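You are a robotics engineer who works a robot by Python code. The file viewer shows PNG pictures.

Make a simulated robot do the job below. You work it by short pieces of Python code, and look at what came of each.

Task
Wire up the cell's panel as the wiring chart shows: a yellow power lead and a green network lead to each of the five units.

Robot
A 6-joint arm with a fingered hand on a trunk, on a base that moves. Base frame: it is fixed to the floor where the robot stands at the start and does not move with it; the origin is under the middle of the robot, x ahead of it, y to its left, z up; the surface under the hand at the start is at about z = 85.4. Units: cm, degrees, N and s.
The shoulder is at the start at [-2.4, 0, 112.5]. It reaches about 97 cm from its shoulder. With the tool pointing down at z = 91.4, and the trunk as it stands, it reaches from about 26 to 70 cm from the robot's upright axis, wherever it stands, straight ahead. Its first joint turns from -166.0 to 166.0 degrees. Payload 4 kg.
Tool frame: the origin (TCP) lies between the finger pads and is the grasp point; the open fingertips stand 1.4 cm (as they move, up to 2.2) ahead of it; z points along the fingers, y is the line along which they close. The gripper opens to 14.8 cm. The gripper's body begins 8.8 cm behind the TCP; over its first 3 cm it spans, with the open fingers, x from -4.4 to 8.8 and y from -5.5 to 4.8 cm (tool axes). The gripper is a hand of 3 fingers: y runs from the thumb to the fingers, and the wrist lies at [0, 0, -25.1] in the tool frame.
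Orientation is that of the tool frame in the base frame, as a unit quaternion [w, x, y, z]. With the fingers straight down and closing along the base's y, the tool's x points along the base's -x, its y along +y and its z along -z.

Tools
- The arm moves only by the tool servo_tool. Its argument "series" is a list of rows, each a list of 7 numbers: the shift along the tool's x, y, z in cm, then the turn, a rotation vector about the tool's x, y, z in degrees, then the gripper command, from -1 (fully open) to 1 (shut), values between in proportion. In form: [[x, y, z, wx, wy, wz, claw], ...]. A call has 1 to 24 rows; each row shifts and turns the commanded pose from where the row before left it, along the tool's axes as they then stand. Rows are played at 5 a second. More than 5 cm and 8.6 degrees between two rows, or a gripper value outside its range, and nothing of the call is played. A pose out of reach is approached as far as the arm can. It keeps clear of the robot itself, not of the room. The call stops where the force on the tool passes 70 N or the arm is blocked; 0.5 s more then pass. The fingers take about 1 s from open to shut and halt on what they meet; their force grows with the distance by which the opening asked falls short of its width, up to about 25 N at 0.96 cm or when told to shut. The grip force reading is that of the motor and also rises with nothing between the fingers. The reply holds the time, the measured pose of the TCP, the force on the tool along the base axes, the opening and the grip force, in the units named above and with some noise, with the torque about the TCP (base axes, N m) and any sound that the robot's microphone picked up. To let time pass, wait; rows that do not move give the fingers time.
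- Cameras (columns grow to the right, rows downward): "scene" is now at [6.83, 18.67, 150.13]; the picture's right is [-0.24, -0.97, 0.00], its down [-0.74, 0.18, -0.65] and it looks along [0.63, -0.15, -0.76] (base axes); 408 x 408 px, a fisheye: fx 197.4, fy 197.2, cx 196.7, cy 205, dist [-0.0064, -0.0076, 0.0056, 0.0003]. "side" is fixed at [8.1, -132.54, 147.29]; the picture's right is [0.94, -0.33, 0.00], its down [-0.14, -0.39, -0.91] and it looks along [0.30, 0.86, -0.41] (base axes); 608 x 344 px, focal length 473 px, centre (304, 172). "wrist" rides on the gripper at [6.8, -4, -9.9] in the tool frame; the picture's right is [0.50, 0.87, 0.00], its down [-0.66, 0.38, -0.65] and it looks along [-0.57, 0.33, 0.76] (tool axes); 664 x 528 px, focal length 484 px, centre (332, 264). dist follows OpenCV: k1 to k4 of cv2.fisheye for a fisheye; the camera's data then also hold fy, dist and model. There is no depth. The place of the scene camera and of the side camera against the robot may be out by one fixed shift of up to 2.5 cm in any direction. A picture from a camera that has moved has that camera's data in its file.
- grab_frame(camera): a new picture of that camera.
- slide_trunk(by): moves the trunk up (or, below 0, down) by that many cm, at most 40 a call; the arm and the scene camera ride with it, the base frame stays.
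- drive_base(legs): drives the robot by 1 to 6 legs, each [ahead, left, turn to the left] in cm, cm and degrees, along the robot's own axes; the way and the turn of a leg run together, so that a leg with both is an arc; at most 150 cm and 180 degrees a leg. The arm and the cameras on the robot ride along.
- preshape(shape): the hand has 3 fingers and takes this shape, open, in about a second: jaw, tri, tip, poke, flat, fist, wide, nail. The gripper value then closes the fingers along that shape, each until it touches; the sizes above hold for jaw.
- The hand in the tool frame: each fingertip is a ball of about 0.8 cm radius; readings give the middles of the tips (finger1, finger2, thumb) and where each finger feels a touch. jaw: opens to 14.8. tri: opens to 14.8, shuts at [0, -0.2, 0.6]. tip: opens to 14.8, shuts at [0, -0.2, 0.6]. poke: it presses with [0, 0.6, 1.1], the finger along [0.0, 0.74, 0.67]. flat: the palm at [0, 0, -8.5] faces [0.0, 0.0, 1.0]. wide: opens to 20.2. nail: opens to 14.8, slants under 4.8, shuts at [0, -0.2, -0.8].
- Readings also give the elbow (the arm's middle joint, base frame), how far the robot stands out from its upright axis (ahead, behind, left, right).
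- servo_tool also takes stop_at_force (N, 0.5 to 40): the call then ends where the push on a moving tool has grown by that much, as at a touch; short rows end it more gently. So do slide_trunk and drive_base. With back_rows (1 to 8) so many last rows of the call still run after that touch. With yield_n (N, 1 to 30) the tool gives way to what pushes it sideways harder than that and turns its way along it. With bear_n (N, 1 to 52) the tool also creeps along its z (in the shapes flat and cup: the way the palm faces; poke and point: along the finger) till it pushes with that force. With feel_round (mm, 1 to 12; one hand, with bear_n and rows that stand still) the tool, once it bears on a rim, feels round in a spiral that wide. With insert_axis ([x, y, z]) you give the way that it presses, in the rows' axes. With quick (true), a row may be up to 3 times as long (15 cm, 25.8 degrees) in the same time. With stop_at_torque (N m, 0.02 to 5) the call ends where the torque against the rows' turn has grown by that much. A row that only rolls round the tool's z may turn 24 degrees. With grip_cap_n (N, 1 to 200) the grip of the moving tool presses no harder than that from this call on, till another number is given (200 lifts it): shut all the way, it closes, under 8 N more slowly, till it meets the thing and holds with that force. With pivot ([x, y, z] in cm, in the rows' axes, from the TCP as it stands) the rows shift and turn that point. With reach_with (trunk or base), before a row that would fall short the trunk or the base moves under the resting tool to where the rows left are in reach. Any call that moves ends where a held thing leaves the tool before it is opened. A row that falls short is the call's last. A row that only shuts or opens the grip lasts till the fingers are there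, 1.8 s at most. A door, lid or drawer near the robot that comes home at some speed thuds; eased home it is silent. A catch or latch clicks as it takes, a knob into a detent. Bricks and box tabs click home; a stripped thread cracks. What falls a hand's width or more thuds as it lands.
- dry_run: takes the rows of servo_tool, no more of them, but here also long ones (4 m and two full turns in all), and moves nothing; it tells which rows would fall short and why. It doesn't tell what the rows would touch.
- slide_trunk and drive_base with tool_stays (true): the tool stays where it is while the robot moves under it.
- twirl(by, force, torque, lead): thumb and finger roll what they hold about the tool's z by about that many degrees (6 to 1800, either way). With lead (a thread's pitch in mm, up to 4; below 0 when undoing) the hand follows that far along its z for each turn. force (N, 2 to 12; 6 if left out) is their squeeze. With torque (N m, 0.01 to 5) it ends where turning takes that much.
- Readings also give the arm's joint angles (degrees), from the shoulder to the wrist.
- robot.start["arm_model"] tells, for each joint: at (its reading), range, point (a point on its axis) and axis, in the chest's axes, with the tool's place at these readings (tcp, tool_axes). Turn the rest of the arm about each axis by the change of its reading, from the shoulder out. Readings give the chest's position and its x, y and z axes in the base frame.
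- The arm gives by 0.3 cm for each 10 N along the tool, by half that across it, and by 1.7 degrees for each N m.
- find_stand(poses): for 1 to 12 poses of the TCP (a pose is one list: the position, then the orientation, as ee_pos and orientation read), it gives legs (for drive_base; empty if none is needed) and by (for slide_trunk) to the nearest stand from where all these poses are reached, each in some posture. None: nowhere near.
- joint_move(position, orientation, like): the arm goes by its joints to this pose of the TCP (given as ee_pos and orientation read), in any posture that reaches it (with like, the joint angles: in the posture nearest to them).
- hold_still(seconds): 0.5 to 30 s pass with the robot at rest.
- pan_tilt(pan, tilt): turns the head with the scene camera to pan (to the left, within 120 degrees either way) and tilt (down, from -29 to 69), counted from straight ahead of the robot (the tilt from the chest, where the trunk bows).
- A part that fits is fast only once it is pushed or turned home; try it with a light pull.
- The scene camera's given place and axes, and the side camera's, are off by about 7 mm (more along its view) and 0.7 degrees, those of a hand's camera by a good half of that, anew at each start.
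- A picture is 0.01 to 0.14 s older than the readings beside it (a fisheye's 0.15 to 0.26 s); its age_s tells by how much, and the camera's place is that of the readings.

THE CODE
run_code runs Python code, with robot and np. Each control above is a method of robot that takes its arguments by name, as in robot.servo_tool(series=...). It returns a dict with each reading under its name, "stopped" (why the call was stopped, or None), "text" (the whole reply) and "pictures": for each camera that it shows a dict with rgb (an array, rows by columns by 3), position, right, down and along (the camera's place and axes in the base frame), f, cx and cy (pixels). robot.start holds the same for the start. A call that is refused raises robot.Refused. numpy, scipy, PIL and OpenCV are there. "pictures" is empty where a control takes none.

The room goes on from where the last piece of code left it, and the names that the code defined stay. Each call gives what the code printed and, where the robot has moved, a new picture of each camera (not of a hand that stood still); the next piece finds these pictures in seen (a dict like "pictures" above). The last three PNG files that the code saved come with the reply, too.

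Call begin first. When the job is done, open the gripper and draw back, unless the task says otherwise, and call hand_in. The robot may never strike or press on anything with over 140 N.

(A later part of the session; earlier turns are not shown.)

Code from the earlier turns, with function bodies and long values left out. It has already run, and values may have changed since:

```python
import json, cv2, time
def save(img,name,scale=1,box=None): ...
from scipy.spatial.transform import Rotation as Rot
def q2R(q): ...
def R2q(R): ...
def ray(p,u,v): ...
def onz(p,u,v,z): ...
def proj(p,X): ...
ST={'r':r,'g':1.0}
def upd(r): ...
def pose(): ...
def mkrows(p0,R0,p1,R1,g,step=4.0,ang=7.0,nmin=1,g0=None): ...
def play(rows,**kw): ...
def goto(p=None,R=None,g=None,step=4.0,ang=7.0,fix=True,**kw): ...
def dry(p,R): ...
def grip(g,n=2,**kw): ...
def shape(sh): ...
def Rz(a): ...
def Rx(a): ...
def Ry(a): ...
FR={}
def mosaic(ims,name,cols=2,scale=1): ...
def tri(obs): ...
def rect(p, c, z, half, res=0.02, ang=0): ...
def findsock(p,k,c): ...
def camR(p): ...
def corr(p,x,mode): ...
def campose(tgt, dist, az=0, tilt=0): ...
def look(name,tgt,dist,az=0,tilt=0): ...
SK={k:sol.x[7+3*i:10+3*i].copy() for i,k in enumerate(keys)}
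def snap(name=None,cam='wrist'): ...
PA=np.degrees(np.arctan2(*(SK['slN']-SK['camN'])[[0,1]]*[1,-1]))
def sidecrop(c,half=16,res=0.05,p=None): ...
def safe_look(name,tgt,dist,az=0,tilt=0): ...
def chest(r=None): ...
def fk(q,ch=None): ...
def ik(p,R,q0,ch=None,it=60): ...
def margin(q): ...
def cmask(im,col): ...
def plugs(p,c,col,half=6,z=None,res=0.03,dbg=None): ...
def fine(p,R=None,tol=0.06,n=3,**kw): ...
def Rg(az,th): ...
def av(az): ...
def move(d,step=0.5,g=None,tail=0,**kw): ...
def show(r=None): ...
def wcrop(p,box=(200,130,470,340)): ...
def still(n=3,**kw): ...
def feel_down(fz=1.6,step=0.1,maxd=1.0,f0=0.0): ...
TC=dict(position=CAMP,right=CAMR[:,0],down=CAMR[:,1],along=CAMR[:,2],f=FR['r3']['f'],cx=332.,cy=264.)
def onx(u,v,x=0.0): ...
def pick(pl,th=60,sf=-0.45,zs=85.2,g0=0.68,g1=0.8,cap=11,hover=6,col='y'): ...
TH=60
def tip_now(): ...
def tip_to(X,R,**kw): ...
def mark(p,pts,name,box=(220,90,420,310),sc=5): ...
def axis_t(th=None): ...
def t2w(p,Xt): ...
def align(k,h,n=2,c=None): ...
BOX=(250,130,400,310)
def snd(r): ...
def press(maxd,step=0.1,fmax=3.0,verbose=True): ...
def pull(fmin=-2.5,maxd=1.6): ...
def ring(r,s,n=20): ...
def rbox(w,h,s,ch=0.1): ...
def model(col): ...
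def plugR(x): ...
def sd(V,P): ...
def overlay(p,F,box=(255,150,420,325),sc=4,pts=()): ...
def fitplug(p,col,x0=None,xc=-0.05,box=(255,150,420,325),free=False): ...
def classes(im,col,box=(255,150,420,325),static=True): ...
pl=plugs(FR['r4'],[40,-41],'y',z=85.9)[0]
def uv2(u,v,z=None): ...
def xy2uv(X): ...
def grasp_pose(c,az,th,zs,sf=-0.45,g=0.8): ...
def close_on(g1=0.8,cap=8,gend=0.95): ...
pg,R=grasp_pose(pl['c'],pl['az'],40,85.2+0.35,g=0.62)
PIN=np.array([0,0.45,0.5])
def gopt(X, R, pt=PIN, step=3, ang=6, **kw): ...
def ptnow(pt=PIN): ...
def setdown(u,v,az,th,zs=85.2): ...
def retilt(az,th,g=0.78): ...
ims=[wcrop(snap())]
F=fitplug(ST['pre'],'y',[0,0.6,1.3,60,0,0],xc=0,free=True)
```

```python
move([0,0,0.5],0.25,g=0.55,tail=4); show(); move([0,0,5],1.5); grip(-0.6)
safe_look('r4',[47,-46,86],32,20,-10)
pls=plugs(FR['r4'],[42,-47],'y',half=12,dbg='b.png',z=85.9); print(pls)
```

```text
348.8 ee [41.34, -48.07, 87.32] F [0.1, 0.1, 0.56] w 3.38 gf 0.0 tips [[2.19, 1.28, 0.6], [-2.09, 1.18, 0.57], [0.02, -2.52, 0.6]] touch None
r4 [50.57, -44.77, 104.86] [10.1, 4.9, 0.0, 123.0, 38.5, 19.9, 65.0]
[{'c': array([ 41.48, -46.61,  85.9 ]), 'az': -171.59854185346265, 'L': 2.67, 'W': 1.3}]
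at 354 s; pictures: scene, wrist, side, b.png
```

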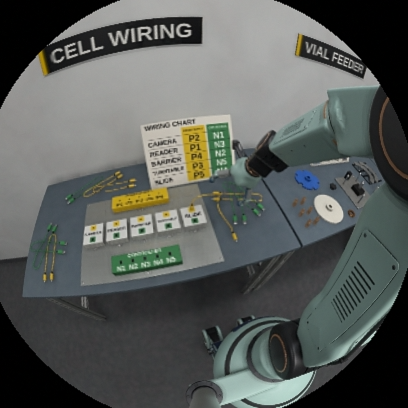

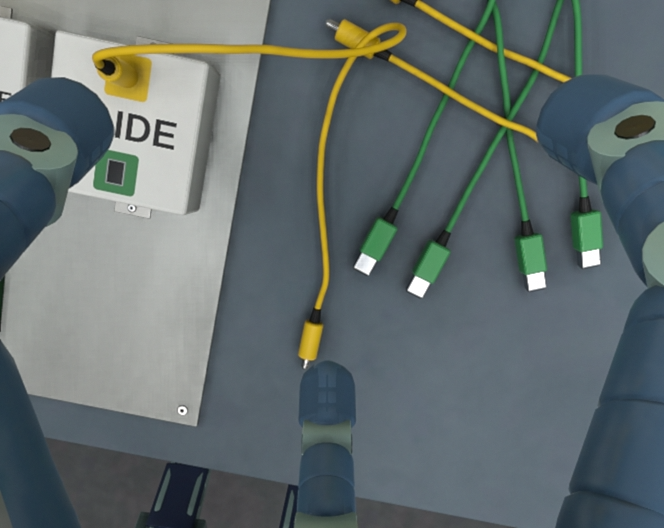

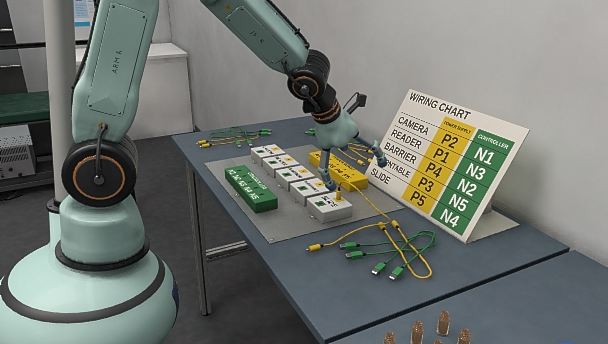

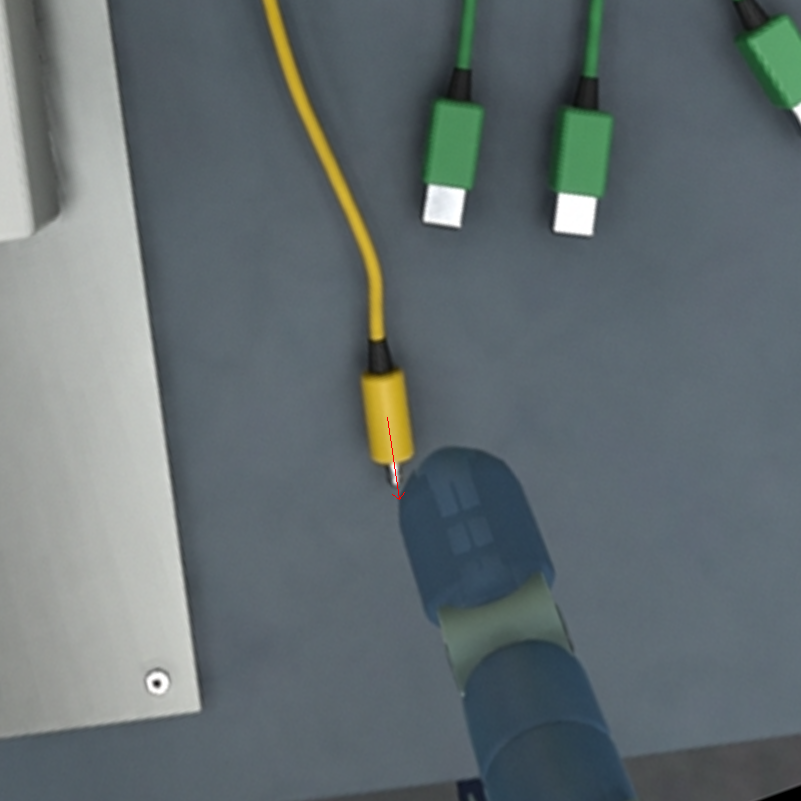

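```python
pl=pls[0]
def pick(pl,th=60,sf=-0.45,zs=85.2,g0=0.68,g1=0.8,cap=8,hover=8,gend=0.95,col='y'):
    global TH
    TH=th
    pg,R=grasp_pose(pl['c'],pl['az'],th,zs,sf,g0)
    t=dry(pg+[0,0,hover],R)
    if 'every row' not in t: print(t); return None
    grip(g0,grip_cap_n=5)
    r=goto(pg+[0,0,hover],R)
    if r['stopped']: return
    r=goto(pg+[0,0,1.8],R,step=1.5,stop_at_force=8)
    if r['stopped']: return
    fine(pg+[0,0,1.8],R)
    r=move([0,0,-1.8],0.3,stop_at_force=4); show()
    ST['pre']=snap()
    ims=[wcrop(ST['pre'])]+close_on(g1,cap,gend)
    F=fitplug(ST['held'],col,[-0.05,0.23,1.25,th-1,0,0]); ST['F']=F; print(F['x'],F['tip'],F['rms'])
    ims=[cv2.resize(i,None,fx=2,fy=2,interpolation=cv2.INTER_CUBIC) for i in ims[:2]]+[overlay(ST['held'],F,sc=2.4)]
    mosaic(ims,'pick.png',3); return F
for th in (55,60):
    pg,R=grasp_pose(pl['c'],pl['az'],th,85.2); q,e=ik(pg,R,ST['r']['joint angles']); print(th,q,e,margin(q))
    q,e=ik(pg+[0,0,8],R,ST['r']['joint angles']); print(th,q,e,margin(q))
F=pick(pl,58)
```

```text
55 [ 3.66 59.23  0.   69.62 -3.14 98.49 -3.23] 1.5755765314790434e-05 16.507018489389495
55 [  3.72  50.61   0.    72.54  -3.25 104.18  -3.6 ] 0.0007279580247508444 10.824493110494103
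60 [  3.57  63.2    0.    64.23  -3.37 104.9   -3.3 ] 0.0011288678138037145 10.095362288495352
60 [  3.63  54.3    0.    68.14  -3.52 109.89  -3.68] 0.012054357792208766 5.1103538005127405
367.6 ee [42.28, -46.56, 87.42] F [-0.1, 0.0, -0.4] w 2.38 gf 0.1 tips [[1.68, 0.92, 0.57], [-1.83, 1.06, 0.63], [0.06, -1.9, 0.68]] touch None
table True [0.12 0.15 2.56] [42.33, -46.77, 86.81] [[1.13, 1.13, 0.94], [-1.31, 1.2, 0.83], None]
382.9 ee [42.25, -46.6, 86.54] F [0.68, 0.02, 1.83] w 1.35 gf 4.8 tips [[1.19, 0.42, 0.54], [-1.16, 0.38, 0.46], [0.06, -0.82, 0.38]] touch [[0.59, 0.48, 0.46], [-0.61, 0.52, 0.46], None]
385.4 ee [42.27, -46.58, 87.32] F [0.29, -0.3, -0.1] w 1.32 gf 7.5 tips [[1.21, 0.35, 0.4], [-1.16, 0.38, 0.46], [0.02, -0.79, 0.31]] touch [[0.66, 0.5, 0.51], [-0.61, 0.59, 0.45], [0.02, -0.25, 0.6]]
[-0.05  0.4   1.09 57.8   0.55  0.  ] [-0.03 -0.79  2.98] 0.1268253466363736
at 385 s; pictures: scene, wrist, side, pick.png
```

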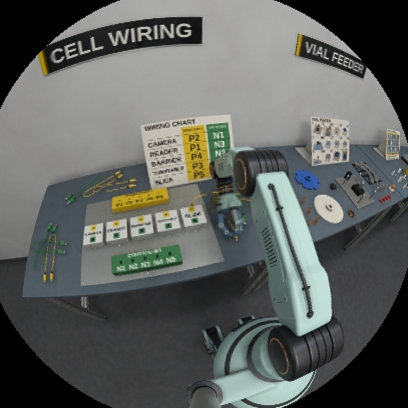

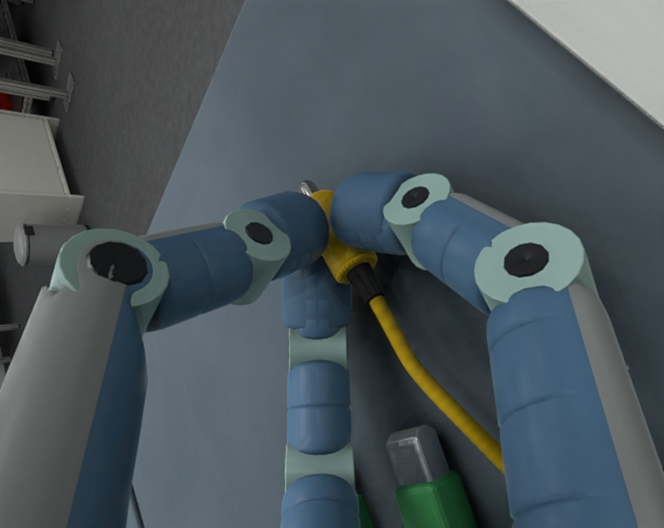

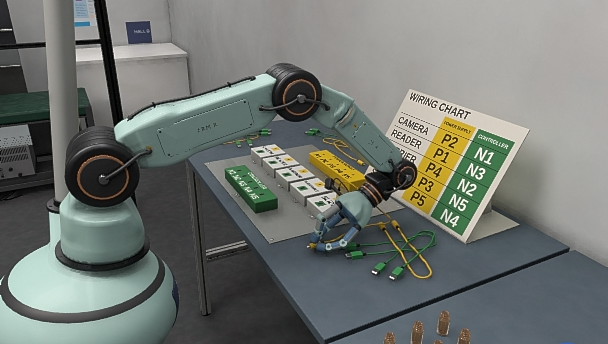

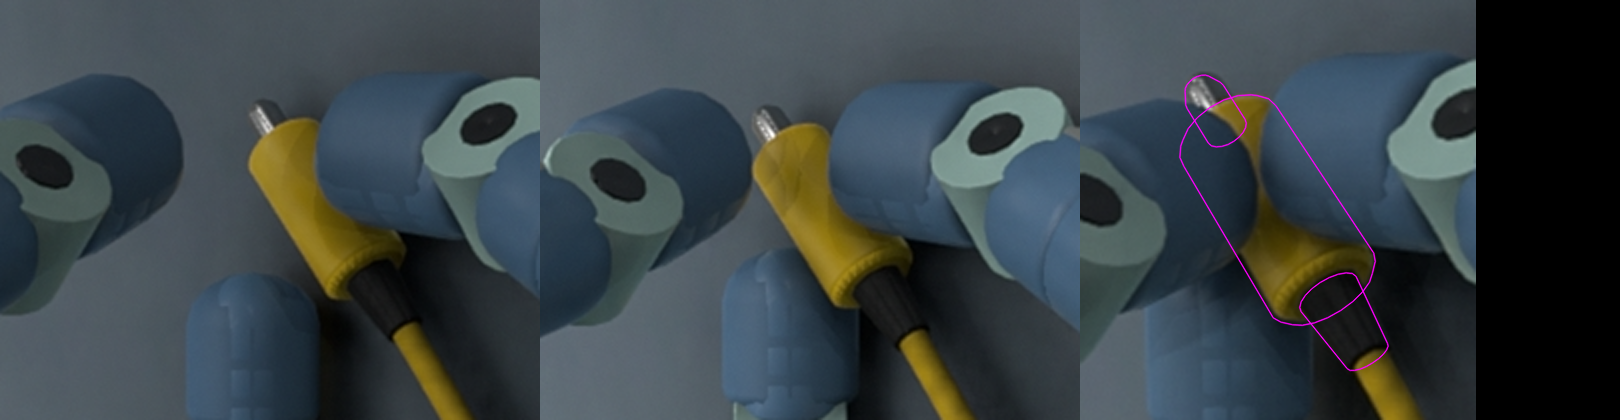

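```python
def Rins(az,F=None):
    F=F or ST['F']; return Rg(az,0)@F['R'].T
def refit(col=None):
    F=ST['F']; p=snap(); G=fitplug(p,F['col'],F['x']); print('refit',G['x'],G['tip'],round(G['rms'],3)); ST['F']=G; return overlay(p,G,sc=3)
def carry(X,R,**kw): 
    r=gopt(X,R,ST['F']['tip'],**kw); return r
def locate(k):
    p=snap(); b=findsock(p,k,SK[k])
    return p,(b[1] if b else None)
def hover(k,az,h=0.6,n=3):
    R=Rins(az); T=ST['F']['tip']
    carry(SK[k]+[0,0,2.5],R); fine(SK[k]+[0,0,1.6]-R@T,R)
    c=None
    for i in range(n):
        p,cc=locate(k)
        if cc is None: print('socket not found'); break
        c=cc; e=c+[0,0,h]-t2w(p,T); print('err',e,'sock off',c-SK[k])
        if i==n-1 or np.linalg.norm(e[:2])<0.05 and abs(e[2])<0.2: break
        move(e*(1 if i==0 else 0.7),0.5,tail=2)
    ST['c']=c
    if c is not None: return overlay(p,ST['F'],(240,110,410,310),3,[(c,(255,0,0)),(np.r_[t2w(p,T)[:2],88.76],(0,255,255))])
    return overlay(p,ST['F'],(240,110,410,310),3)
az=180+PA
move([0,0,5],1.5)
carry(uv2(44,-50,97),Rg(az,15)); show()
carry(uv2(56,-38,96),Rins(az)); show()
ims=[refit()]
carry(SK['P5']+[0,0,5],Rins(az))
ims.append(hover('P5',az)); show()
mosaic(ims,'a.png')
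```

```text
388.7 ee [51.75, -43.59, 99.86] F [-0.9, -1.0, -0.8] w 1.36 gf 8.3 tips [[1.21, 0.35, 0.4], [-1.16, 0.38, 0.46], [0.02, -0.79, 0.31]] touch [[0.54, 0.5, 0.49], [-0.63, 0.52, 0.52], [-0.05, -0.19, 0.61]]
391.0 ee [59.93, -30.28, 98.79] F [0.4, -0.3, -0.2] w 1.28 gf 7.7 tips [[1.08, 0.39, 0.51], [-1.16, 0.38, 0.46], [-0.03, -0.65, 0.3]] touch [[0.63, 0.35, 0.46], [-0.61, 0.53, 0.39], [0.07, -0.22, 0.57]]
refit [-0.02  0.52  1.12 60.68  0.82  0.  ] [ 0.01 -0.57  3.06] 0.557
err [ 0.25  0.13 -1.03] sock off [ 0.29  0.07 -0.  ]
err [-0.05  0.08  0.08] sock off [ 0.15  0.31 -0.  ]
err [-0.14  0.    0.16] sock off [ 0.19  0.28 -0.  ]
397.8 ee [63.33, -18.23, 92.17] F [-0.69, 0.0, -0.48] w 1.05 gf 7.8 tips [[1.11, 0.26, 0.5], [-1.25, 0.26, 0.51], [-0.03, -0.65, 0.3]] touch [[0.61, 0.43, 0.48], [-0.57, 0.38, 0.45], [-0.05, -0.08, 0.61]]
at 398 s; pictures: scene, wrist, side, a.png
```

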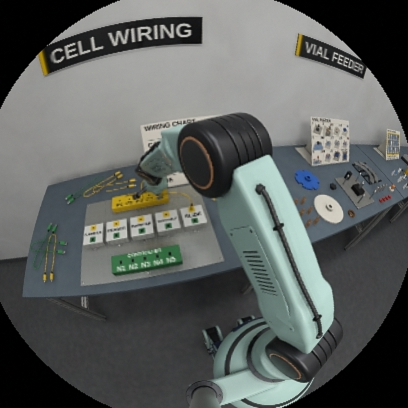

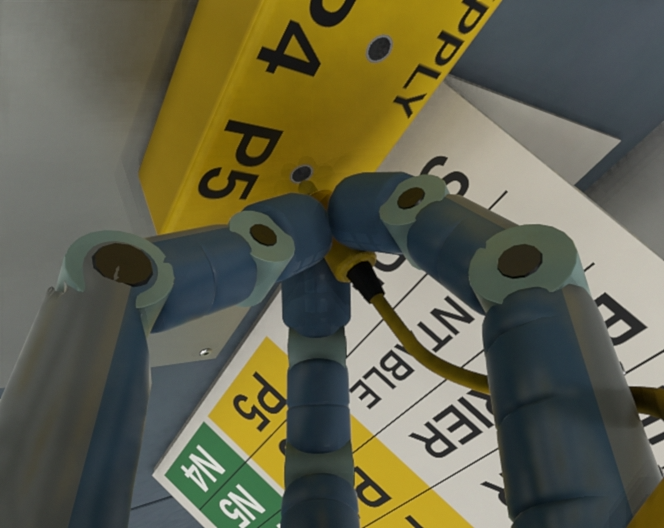

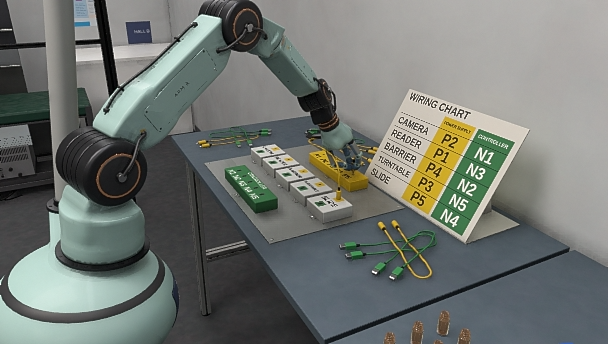

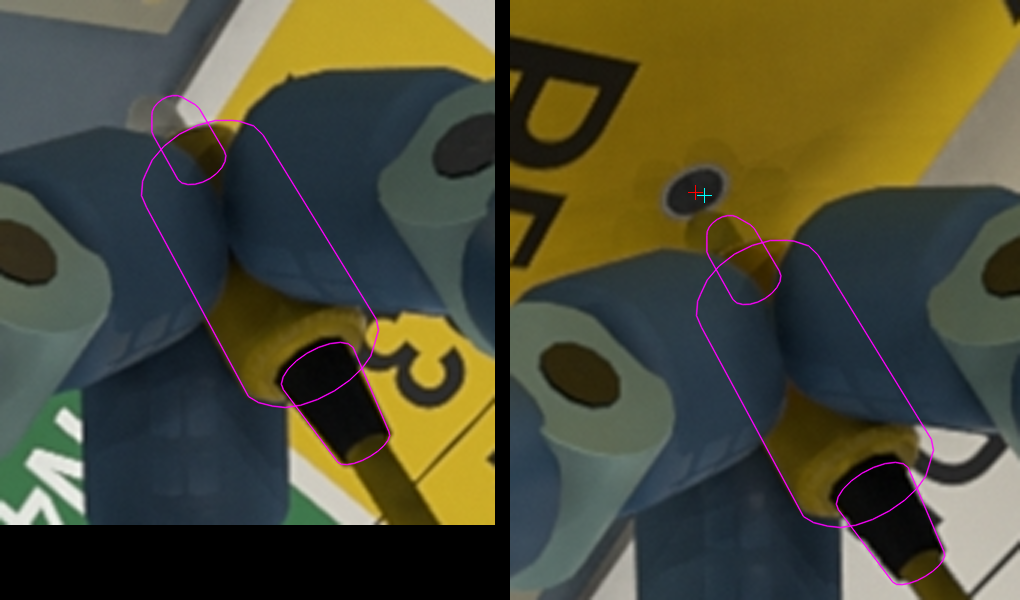

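```python
ST['F']=F
print(proj(TC,F['tip']-0.275*F['R'][:,2]))
def refit(maxrms=0.25):
    F=ST['F']; p=snap(); G=fitplug(p,F['col'],F['x']); print('refit',G['x'],G['tip'],round(G['rms'],3),'used' if G['rms']<maxrms else 'NOT used')
    if G['rms']<maxrms: ST['F']=G
    return overlay(p,ST['F'],sc=3)
im=hover('P5',az); mosaic([im],'a.png',1,1.5)
```

```text
[[306.65 189.85]]
err [ 0.25  0.15 -1.18] sock off [ 0.21  0.13 -0.  ]
err [0.11 0.01 0.02] sock off [ 0.21  0.15 -0.  ]
err [ 0.1  -0.04 -0.05] sock off [ 0.29  0.22 -0.  ]
at 402 s; pictures: scene, wrist, side, a.png
```

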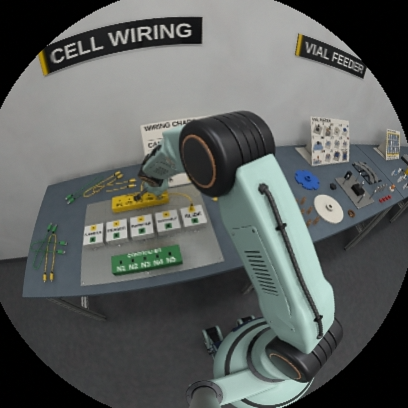

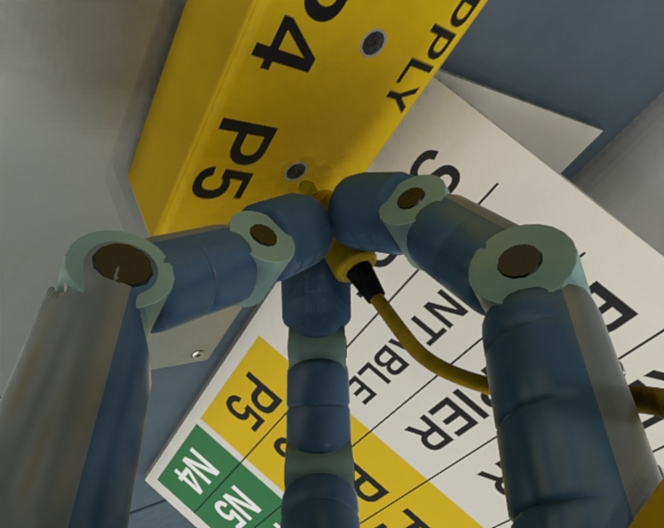

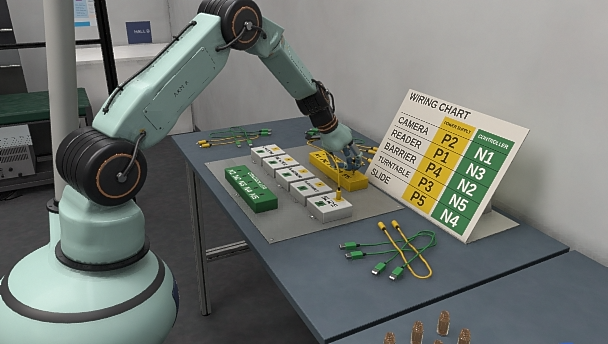

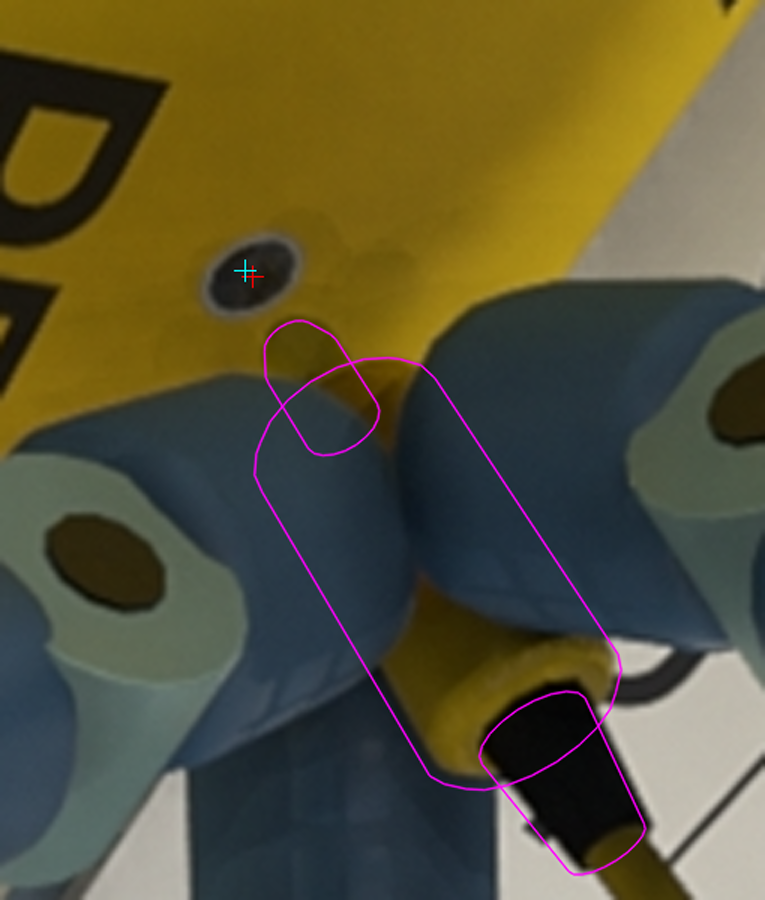

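```python
def start_in(fmax=4.0,maxd=1.5,first=0.35):
    move([0,0,-first],0.2,tail=2)
    ims=[mark(snap(),[],None,BOX,3)]
    d=first;out=[]
    while d<maxd:
        r=move([0,0,-0.1],0.1,tail=3); d+=0.1
        f=np.array(r.get('mean force') or r['contact_force'])
        out.append('%.2f %s'%(ptnow(ST['F']['tip'])[2]-88.76,f))
        if f[2]>fmax: break
    print('; '.join(out)); show()
    ims.append(mark(snap(),[],None,BOX,3)); return ims
move([0.06,-0.02,0],0.1,tail=1)
mosaic(start_in(),'a.png',2,1.4)
```

```text
0.01 [ 0.06 -0.25 -0.05]; -0.04 [-0.14 -0.07 -0.11]; -0.04 [-0.47 -0.14 -0.16]; -0.13 [-1.25  0.36  1.58]; -0.17 [-0.93  0.75  3.12]; -0.22 [-0.93  0.77  3.75]; -0.33 [-1.26  0.71  4.64]
410.2 ee [63.55, -18.29, 91.37] F [-1.26, 0.71, 4.64] w 1.05 gf 8.3 tips [[1.11, 0.26, 0.5], [-1.25, 0.26, 0.51], [0.07, -0.6, 0.34]] touch [[0.59, 0.39, 0.56], [-0.56, 0.39, 0.48], [0.03, -0.08, 0.62]]
at 410 s; pictures: scene, wrist, side, a.png
```

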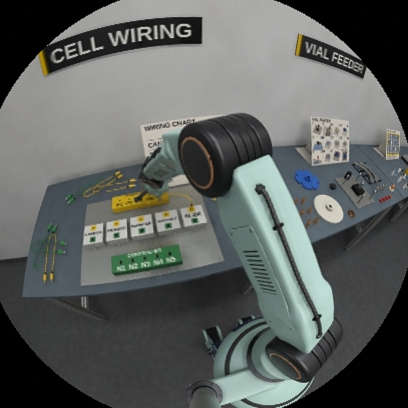

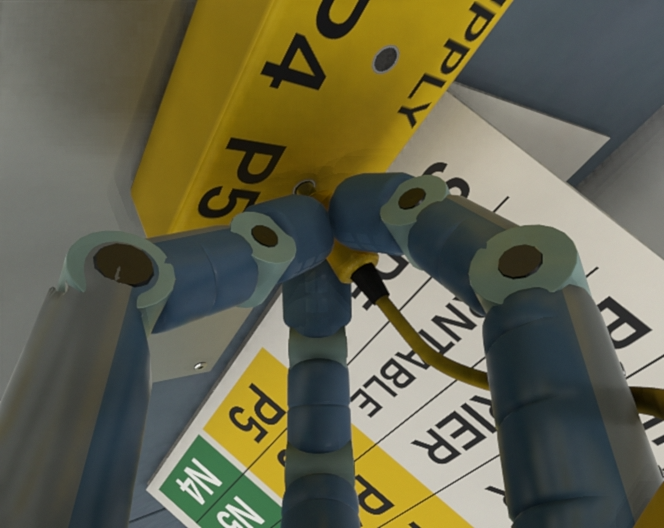

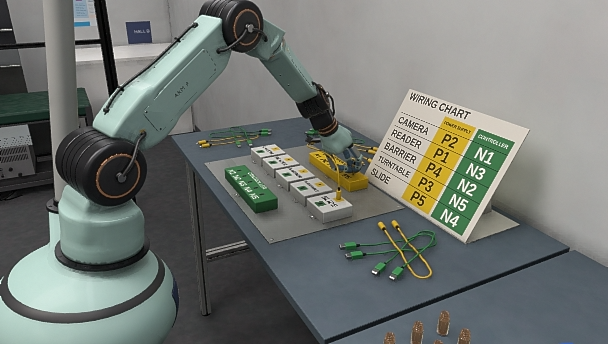

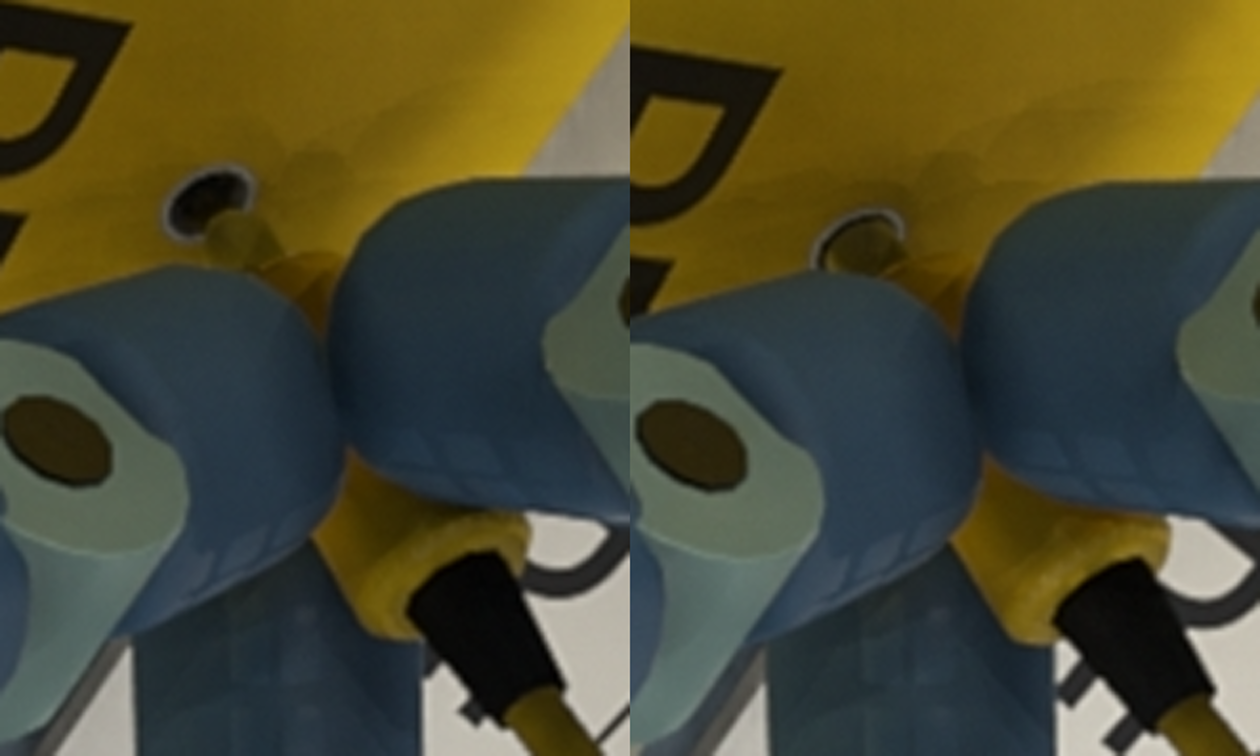

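```python
def deeper(fmax=6.5,maxd=0.4,cap=12):
    grip(ST['g'] if ST['g']>0.96 else 0.97,2,grip_cap_n=cap)
    lg=press(maxd,0.1,fmax,verbose=False); print('deeper',lg[:,[0,3]].tolist())
def chuck(c,az,hz=2.85,gopen=0.62,cap=22):
    move([0,0,0.25],0.12,tail=1)
    move([0,0,0.3],0.1,g=gopen,tail=3); show()
    ims=[mark(snap(),[],None,(250,130,420,330),2.5)]
    Rv=Rg(az,0); pt=np.array([0,0,0.55])
    gopt(c+[0,0,hz-0.55],Rv,pt,step=0.4,ang=5); fine(c+[0,0,hz],Rv)
    p=snap(); ims.append(mark(p,[(c,(255,0,0))],None,(250,130,420,330),2.5))
    grip(1.0,4,grip_cap_n=7); show()
    grip(1.0,3,grip_cap_n=cap); show()
    ims.append(mark(snap(),[],None,(250,130,420,330),2.5))
    return ims
def home(fmax=19,maxd=2.2):
    d=0;heard=False;out=[];after=0
    while d<maxd:
        r=ST['r']; f=np.array(r.get('mean force') or r['contact_force'])
        lat=np.clip(f[:2]*0.015,-0.04,0.04)*(np.abs(f[:2])>1.0)
        st=0.15
        r=move([lat[0],lat[1],-st],0.3,tail=3); d+=st
        f=np.array(r.get('mean force') or r['contact_force'])
        sn=snd(r); heard|=bool(sn)
        out.append('%.2f %s%s'%(r['ee_pos'][2]-88.76,np.round(f,1),sn or ''))
        if f[2]>fmax or (heard and f[2]>15): break
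    print('; '.join(out)); return heard
deeper()
c=ST['c']
ims=chuck(c,az)
mosaic(ims,'a.png',3)
```

```text
deeper [[2.6199999999999903, 5.5], [2.6099999999999994, 5.88], [2.530000000000001, 7.23]]
416.4 ee [63.48, -18.27, 91.4] F [-0.15, 0.27, -0.1] w 2.9 gf 0.1 tips [[1.93, 1.06, 0.65], [-1.9, 1.16, 0.6], [0.01, -2.15, 0.69]] touch None
422.3 ee [64.5, -18.08, 91.63] F [-0.03, -0.21, -0.36] w 0.02 gf 7.3 tips [[0.47, 0.37, 0.67], [-0.63, 0.36, 0.61], [0.06, -0.55, 0.68]] touch None
423.1 ee [64.5, -18.08, 91.63] F [-0.15, -0.12, 0.15] w 0.02 gf 22.1 tips [[0.5, 0.26, 0.6], [-0.61, 0.25, 0.56], [-0.04, -0.58, 0.56]] touch None
at 423 s; pictures: scene, wrist, side, a.png
```

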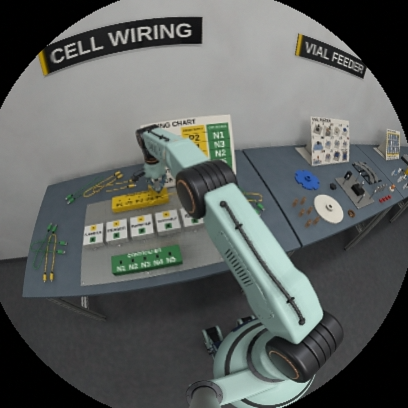

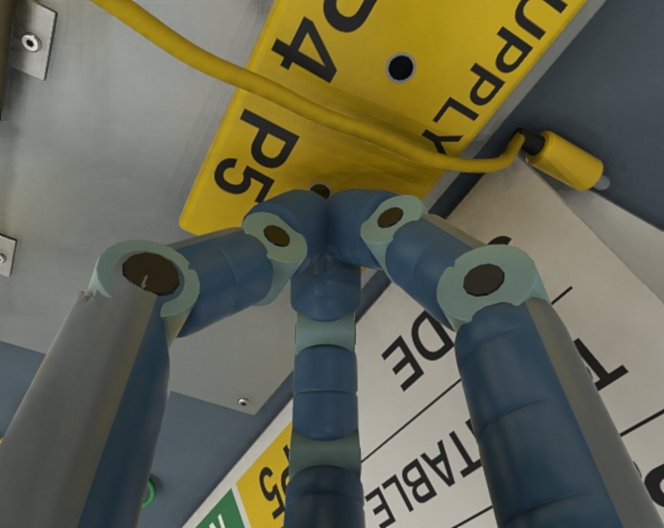

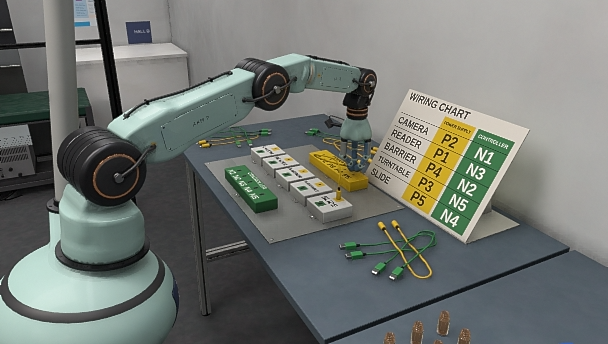

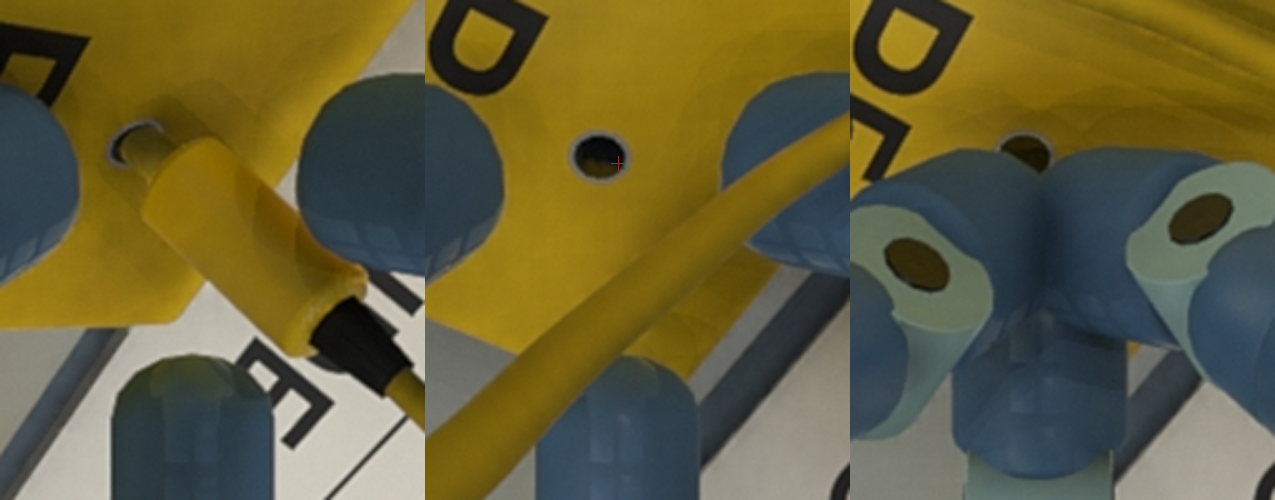

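```python
grip(0.6,grip_cap_n=5)
p0,R0=pose(); goto(p0+[-4,0,10],Rg(az,-25))
goto([52,-22,112],Rg(150,-25))
r=upd(robot.drive_base(legs=[[0,30,0]])); print(r['stopped'],r['robot x, y, heading'],r['ee_pos'])
grip(-0.8)
safe_look('m1',[61,-15,87],33,10,0)
im,X=rect(FR['m1'],[60,-17],86,(16,20),0.04); save(im,'a.png')
pls=plugs(FR['m1'],[70,-9],'y',half=6,z=85.9); print(pls)
```

```text
goto err 0.3056141357987193 0.18072992233001656
None [-1.87, -18.67, 7.9] [47.61, 7.62, 111.89]
m1 [61.62, -14.72, 107.3] [7.0, 18.5, 0.0, 102.1, 30.5, 12.9, 83.9]
[{'c': array([ 71.71, -13.37,  85.9 ]), 'az': 8.654783683775605, 'L': 2.73, 'W': 1.2}, {'c': array([73.63, -4.19, 85.9 ]), 'az': -83.01327458676387, 'L': 2.54, 'W': 1.44}]
at 436 s; pictures: scene, wrist, side, a.png
```

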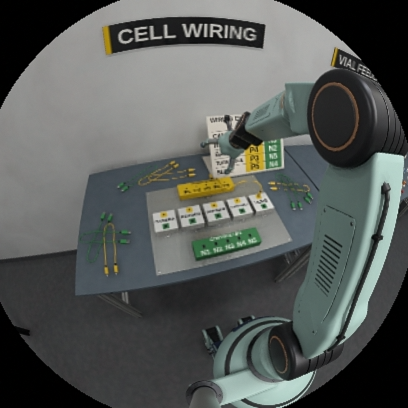

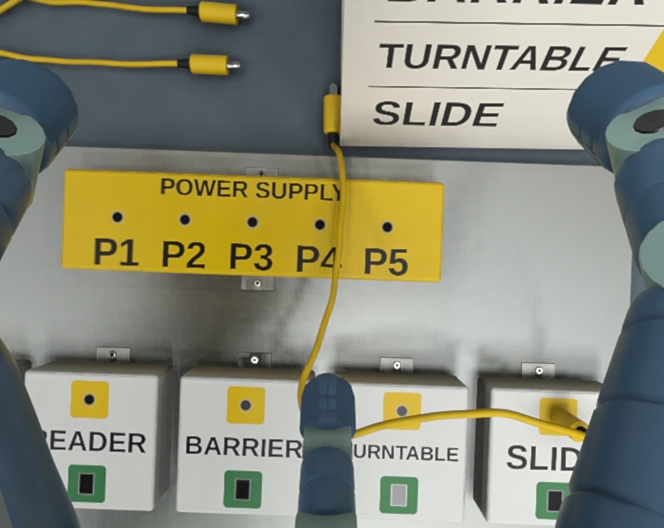

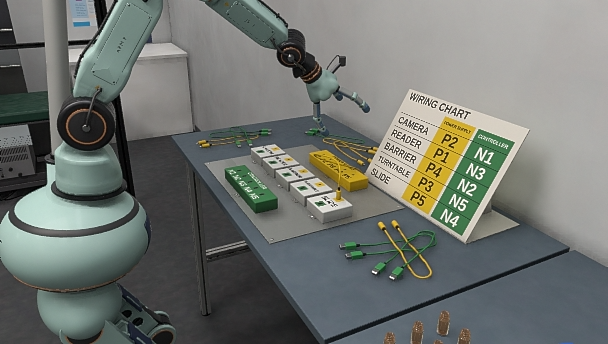

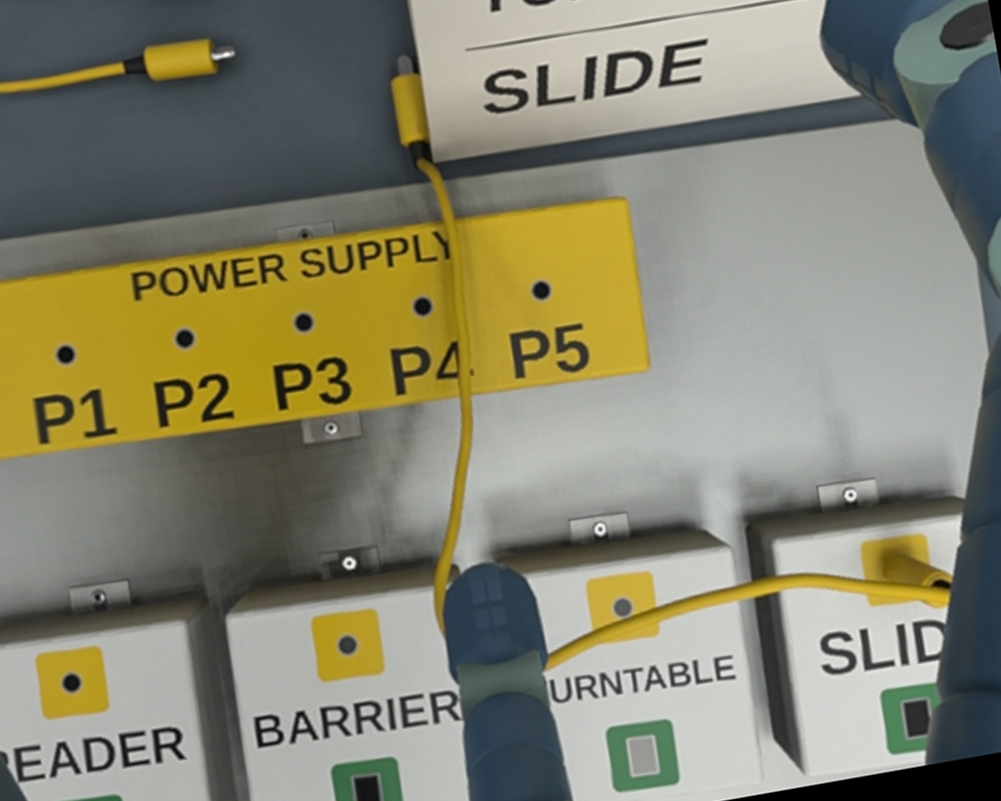

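```python
safe_look('m2',[57,-17,88],28,70,10)
def cord3d(pa,uv,pb,col,zs=np.arange(85.3,104,0.05)):
    m=cmask(pb['rgb'],col); out=[]
    for z in zs:
        X=onz(pa,uv[0],uv[1],z); q=proj(pb,X)[0]
        if 0<=q[0]<663 and 0<=q[1]<527 and m[int(round(q[1])),int(round(q[0]))]: out.append(z)
    if not out: return []
    out=np.array(out); segs=np.split(out,np.nonzero(np.diff(out)>0.11)[0]+1)
    return [(np.round(onz(pa,uv[0],uv[1],sg.mean()),2).tolist(),round(sg[-1]-sg[0],2)) for sg in segs]
for uv in [(331,300),(324,325),(316,347),(307,370)]: print(uv,cord3d(FR['m1'],uv,FR['m2'],'y'))
```

```text
m2 [56.2, -19.19, 103.34] [27.8, 34.8, 0.0, 88.0, 61.3, 67.8, -3.4]
(331, 300) [([58.61, -15.62, 86.17], np.float64(1.75)), ([59.21, -15.55, 94.22], np.float64(3.85)), ([59.66, -15.51, 100.08], np.float64(6.7)), ([59.94, -15.47, 103.8], np.float64(0.4))]
(324, 325) [([56.76, -15.43, 85.97], np.float64(1.35)), ([58.34, -15.4, 98.25], np.float64(2.4)), ([58.56, -15.4, 99.97], np.float64(0.15)), ([58.65, -15.39, 100.7], np.float64(0.5)), ([58.9, -15.39, 102.57], np.float64(2.85))]
(316, 347) [([55.04, -15.14, 85.55], np.float64(0.5)), ([57.79, -15.23, 101.12], np.float64(2.15)), ([58.17, -15.24, 103.27], np.float64(1.45))]
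(307, 370) [([53.25, -14.78, 85.32], np.float64(0.05)), ([57.31, -15.07, 103.25], np.float64(1.5))]
at 439 s; pictures: scene, wrist, side
```

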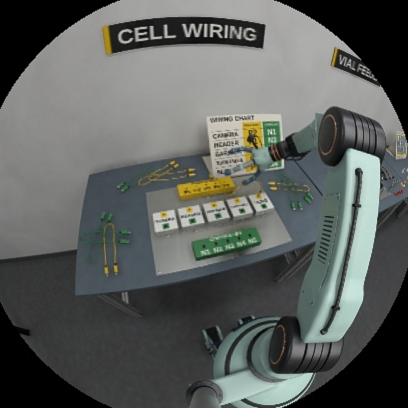

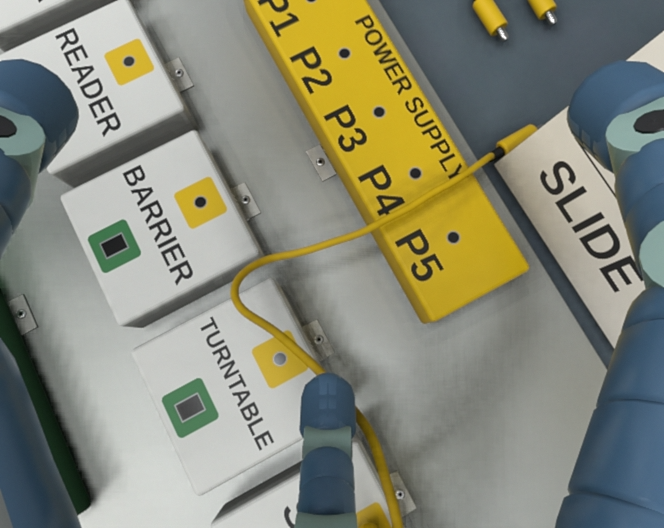

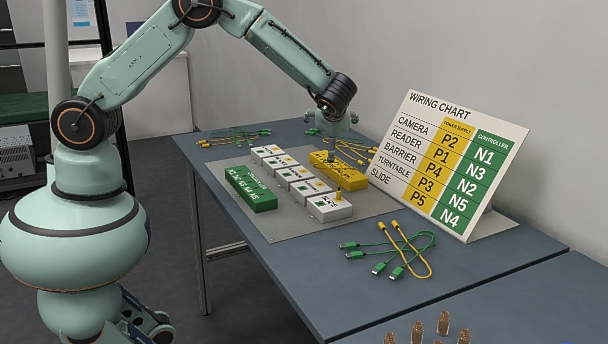

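```python
for uv in [(360,233),(335,242),(310,249),(280,256),(250,267),(237,290)]: print(uv,cord3d(FR['m2'],uv,FR['m1'],'y',np.arange(85.3,96,0.05)))
```

```text
(360, 233) [([59.56, -15.68, 86.17], np.float64(1.75))]
(335, 242) [([57.9, -15.6, 85.82], np.float64(1.05))]
(310, 249) [([56.25, -15.42, 85.6], np.float64(0.6))]
(280, 256) [([54.3, -15.17, 85.57], np.float64(0.55))]
(250, 267) []
(237, 290) [([52.44, -17.97, 95.02], np.float64(0.35))]
at 439 s; pictures: none, as the robot has not moved
```

```python
goto(*campose([56,-15,88],30,70,-10))
safe_look('m3',[56,-15,87],26,85,-42)
for uv in [(331,300),(324,325),(316,347),(307,370)]: print(uv,cord3d(FR['m1'],uv,FR['m3'],'y',np.arange(85.3,96,0.05)))
save(sidecrop([58,-20,89],16,0.04),'a.png')
```

```text
m3 [56.86, -5.82, 96.85] [-4.6, 40.4, 0.0, 70.3, -1.8, 62.2, 48.2]
(331, 300) [([59.05, -15.57, 92.1], np.float64(0.4))]
(324, 325) [([57.6, -15.42, 92.55], np.float64(0.4))]
(316, 347) [([56.37, -15.18, 93.07], np.float64(0.45))]
(307, 370) [([55.1, -14.91, 93.47], np.float64(0.35))]
at 442 s; pictures: scene, wrist, side, a.png
```

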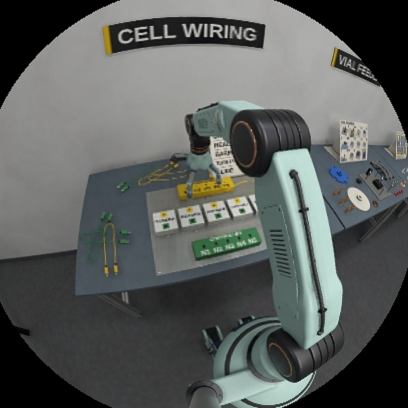

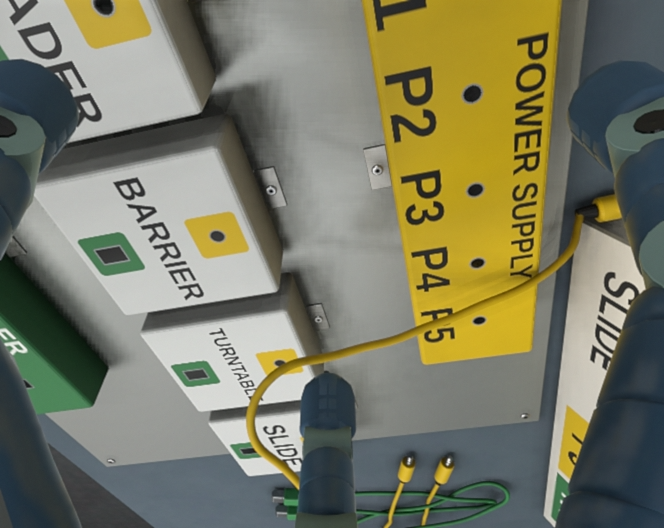

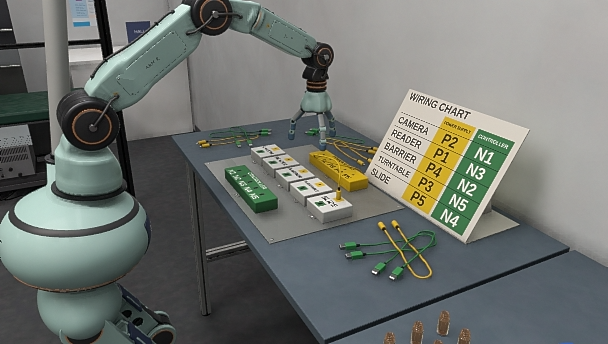

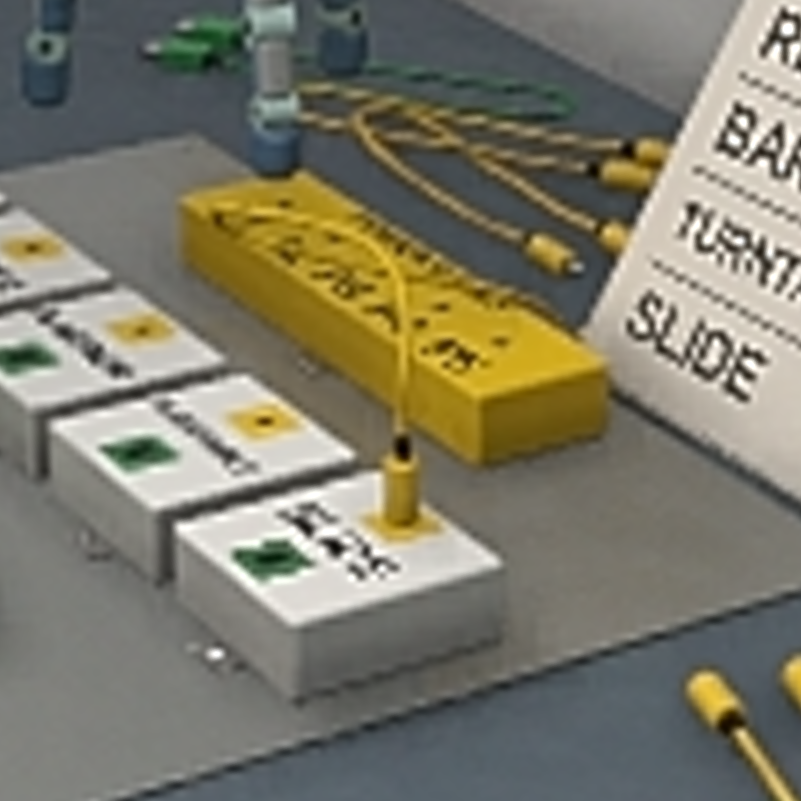

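```python
def curtain(pa,poly,pb,uv):
    best=None
    for z in np.arange(85.3,104,0.02):
        X=onz(pb,uv[0],uv[1],z); q=proj(pa,X)[0]
        P=np.array(poly,float); A=P[:-1];B=P[1:]; t=np.clip(((q-A)*(B-A)).sum(1)/((B-A)**2).sum(1),0,1); d=np.linalg.norm(A+(B-A)*t[:,None]-q,axis=1).min()
        if best is None or d<best[0]: best=(d,X)
    return best
poly=[(336,145),(342,165),(342,200),(340,240),(336,275),(331,300)]
for uv in [(450,316),(480,301),(510,288),(540,272)]: print(curtain(FR['m1'],poly,FR['m3'],uv))
Xc=curtain(FR['m1'],poly,FR['m3'],(480,301))[1]
move([0,0,6],2)
grip(0.45)
Rv=Rg(90+PA,0)
goto(Xc+[0,0,7],Rv); fine(Xc+[0,0,0.25],Rv); show()
ims=[wcrop(snap())]
grip(1.0,5,grip_cap_n=10); show(); ims.append(wcrop(snap()))
mosaic(ims,'a.png',2,2.5)
```

```text
(np.float64(0.07035279099171723), array([ 61.92, -15.54,  90.84]))
(np.float64(0.05499139495100313), array([ 63.51, -15.39,  90.1 ]))
(np.float64(0.13752439623704382), array([ 65.1 , -15.22,  89.5 ]))
(np.float64(0.12150838748203796), array([ 66.75, -14.95,  88.76]))
goto err 0.41034970173110974 0.2667051225792841
451.0 ee [63.43, -15.52, 90.27] F [-0.4, 0.5, -0.2] w 4.18 gf 0.0 tips [[2.36, 1.37, 0.6], [-2.43, 1.38, 0.63], [0.02, -2.73, 0.52]] touch None
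453.6 ee [63.55, -15.5, 90.4] F [0.45, -0.23, 1.74] w 0.03 gf 9.8 tips [[0.4, 0.43, 0.75], [-0.33, 0.22, 0.65], [-0.03, -0.54, 0.7]] touch None
at 454 s; pictures: scene, wrist, side, a.png
```

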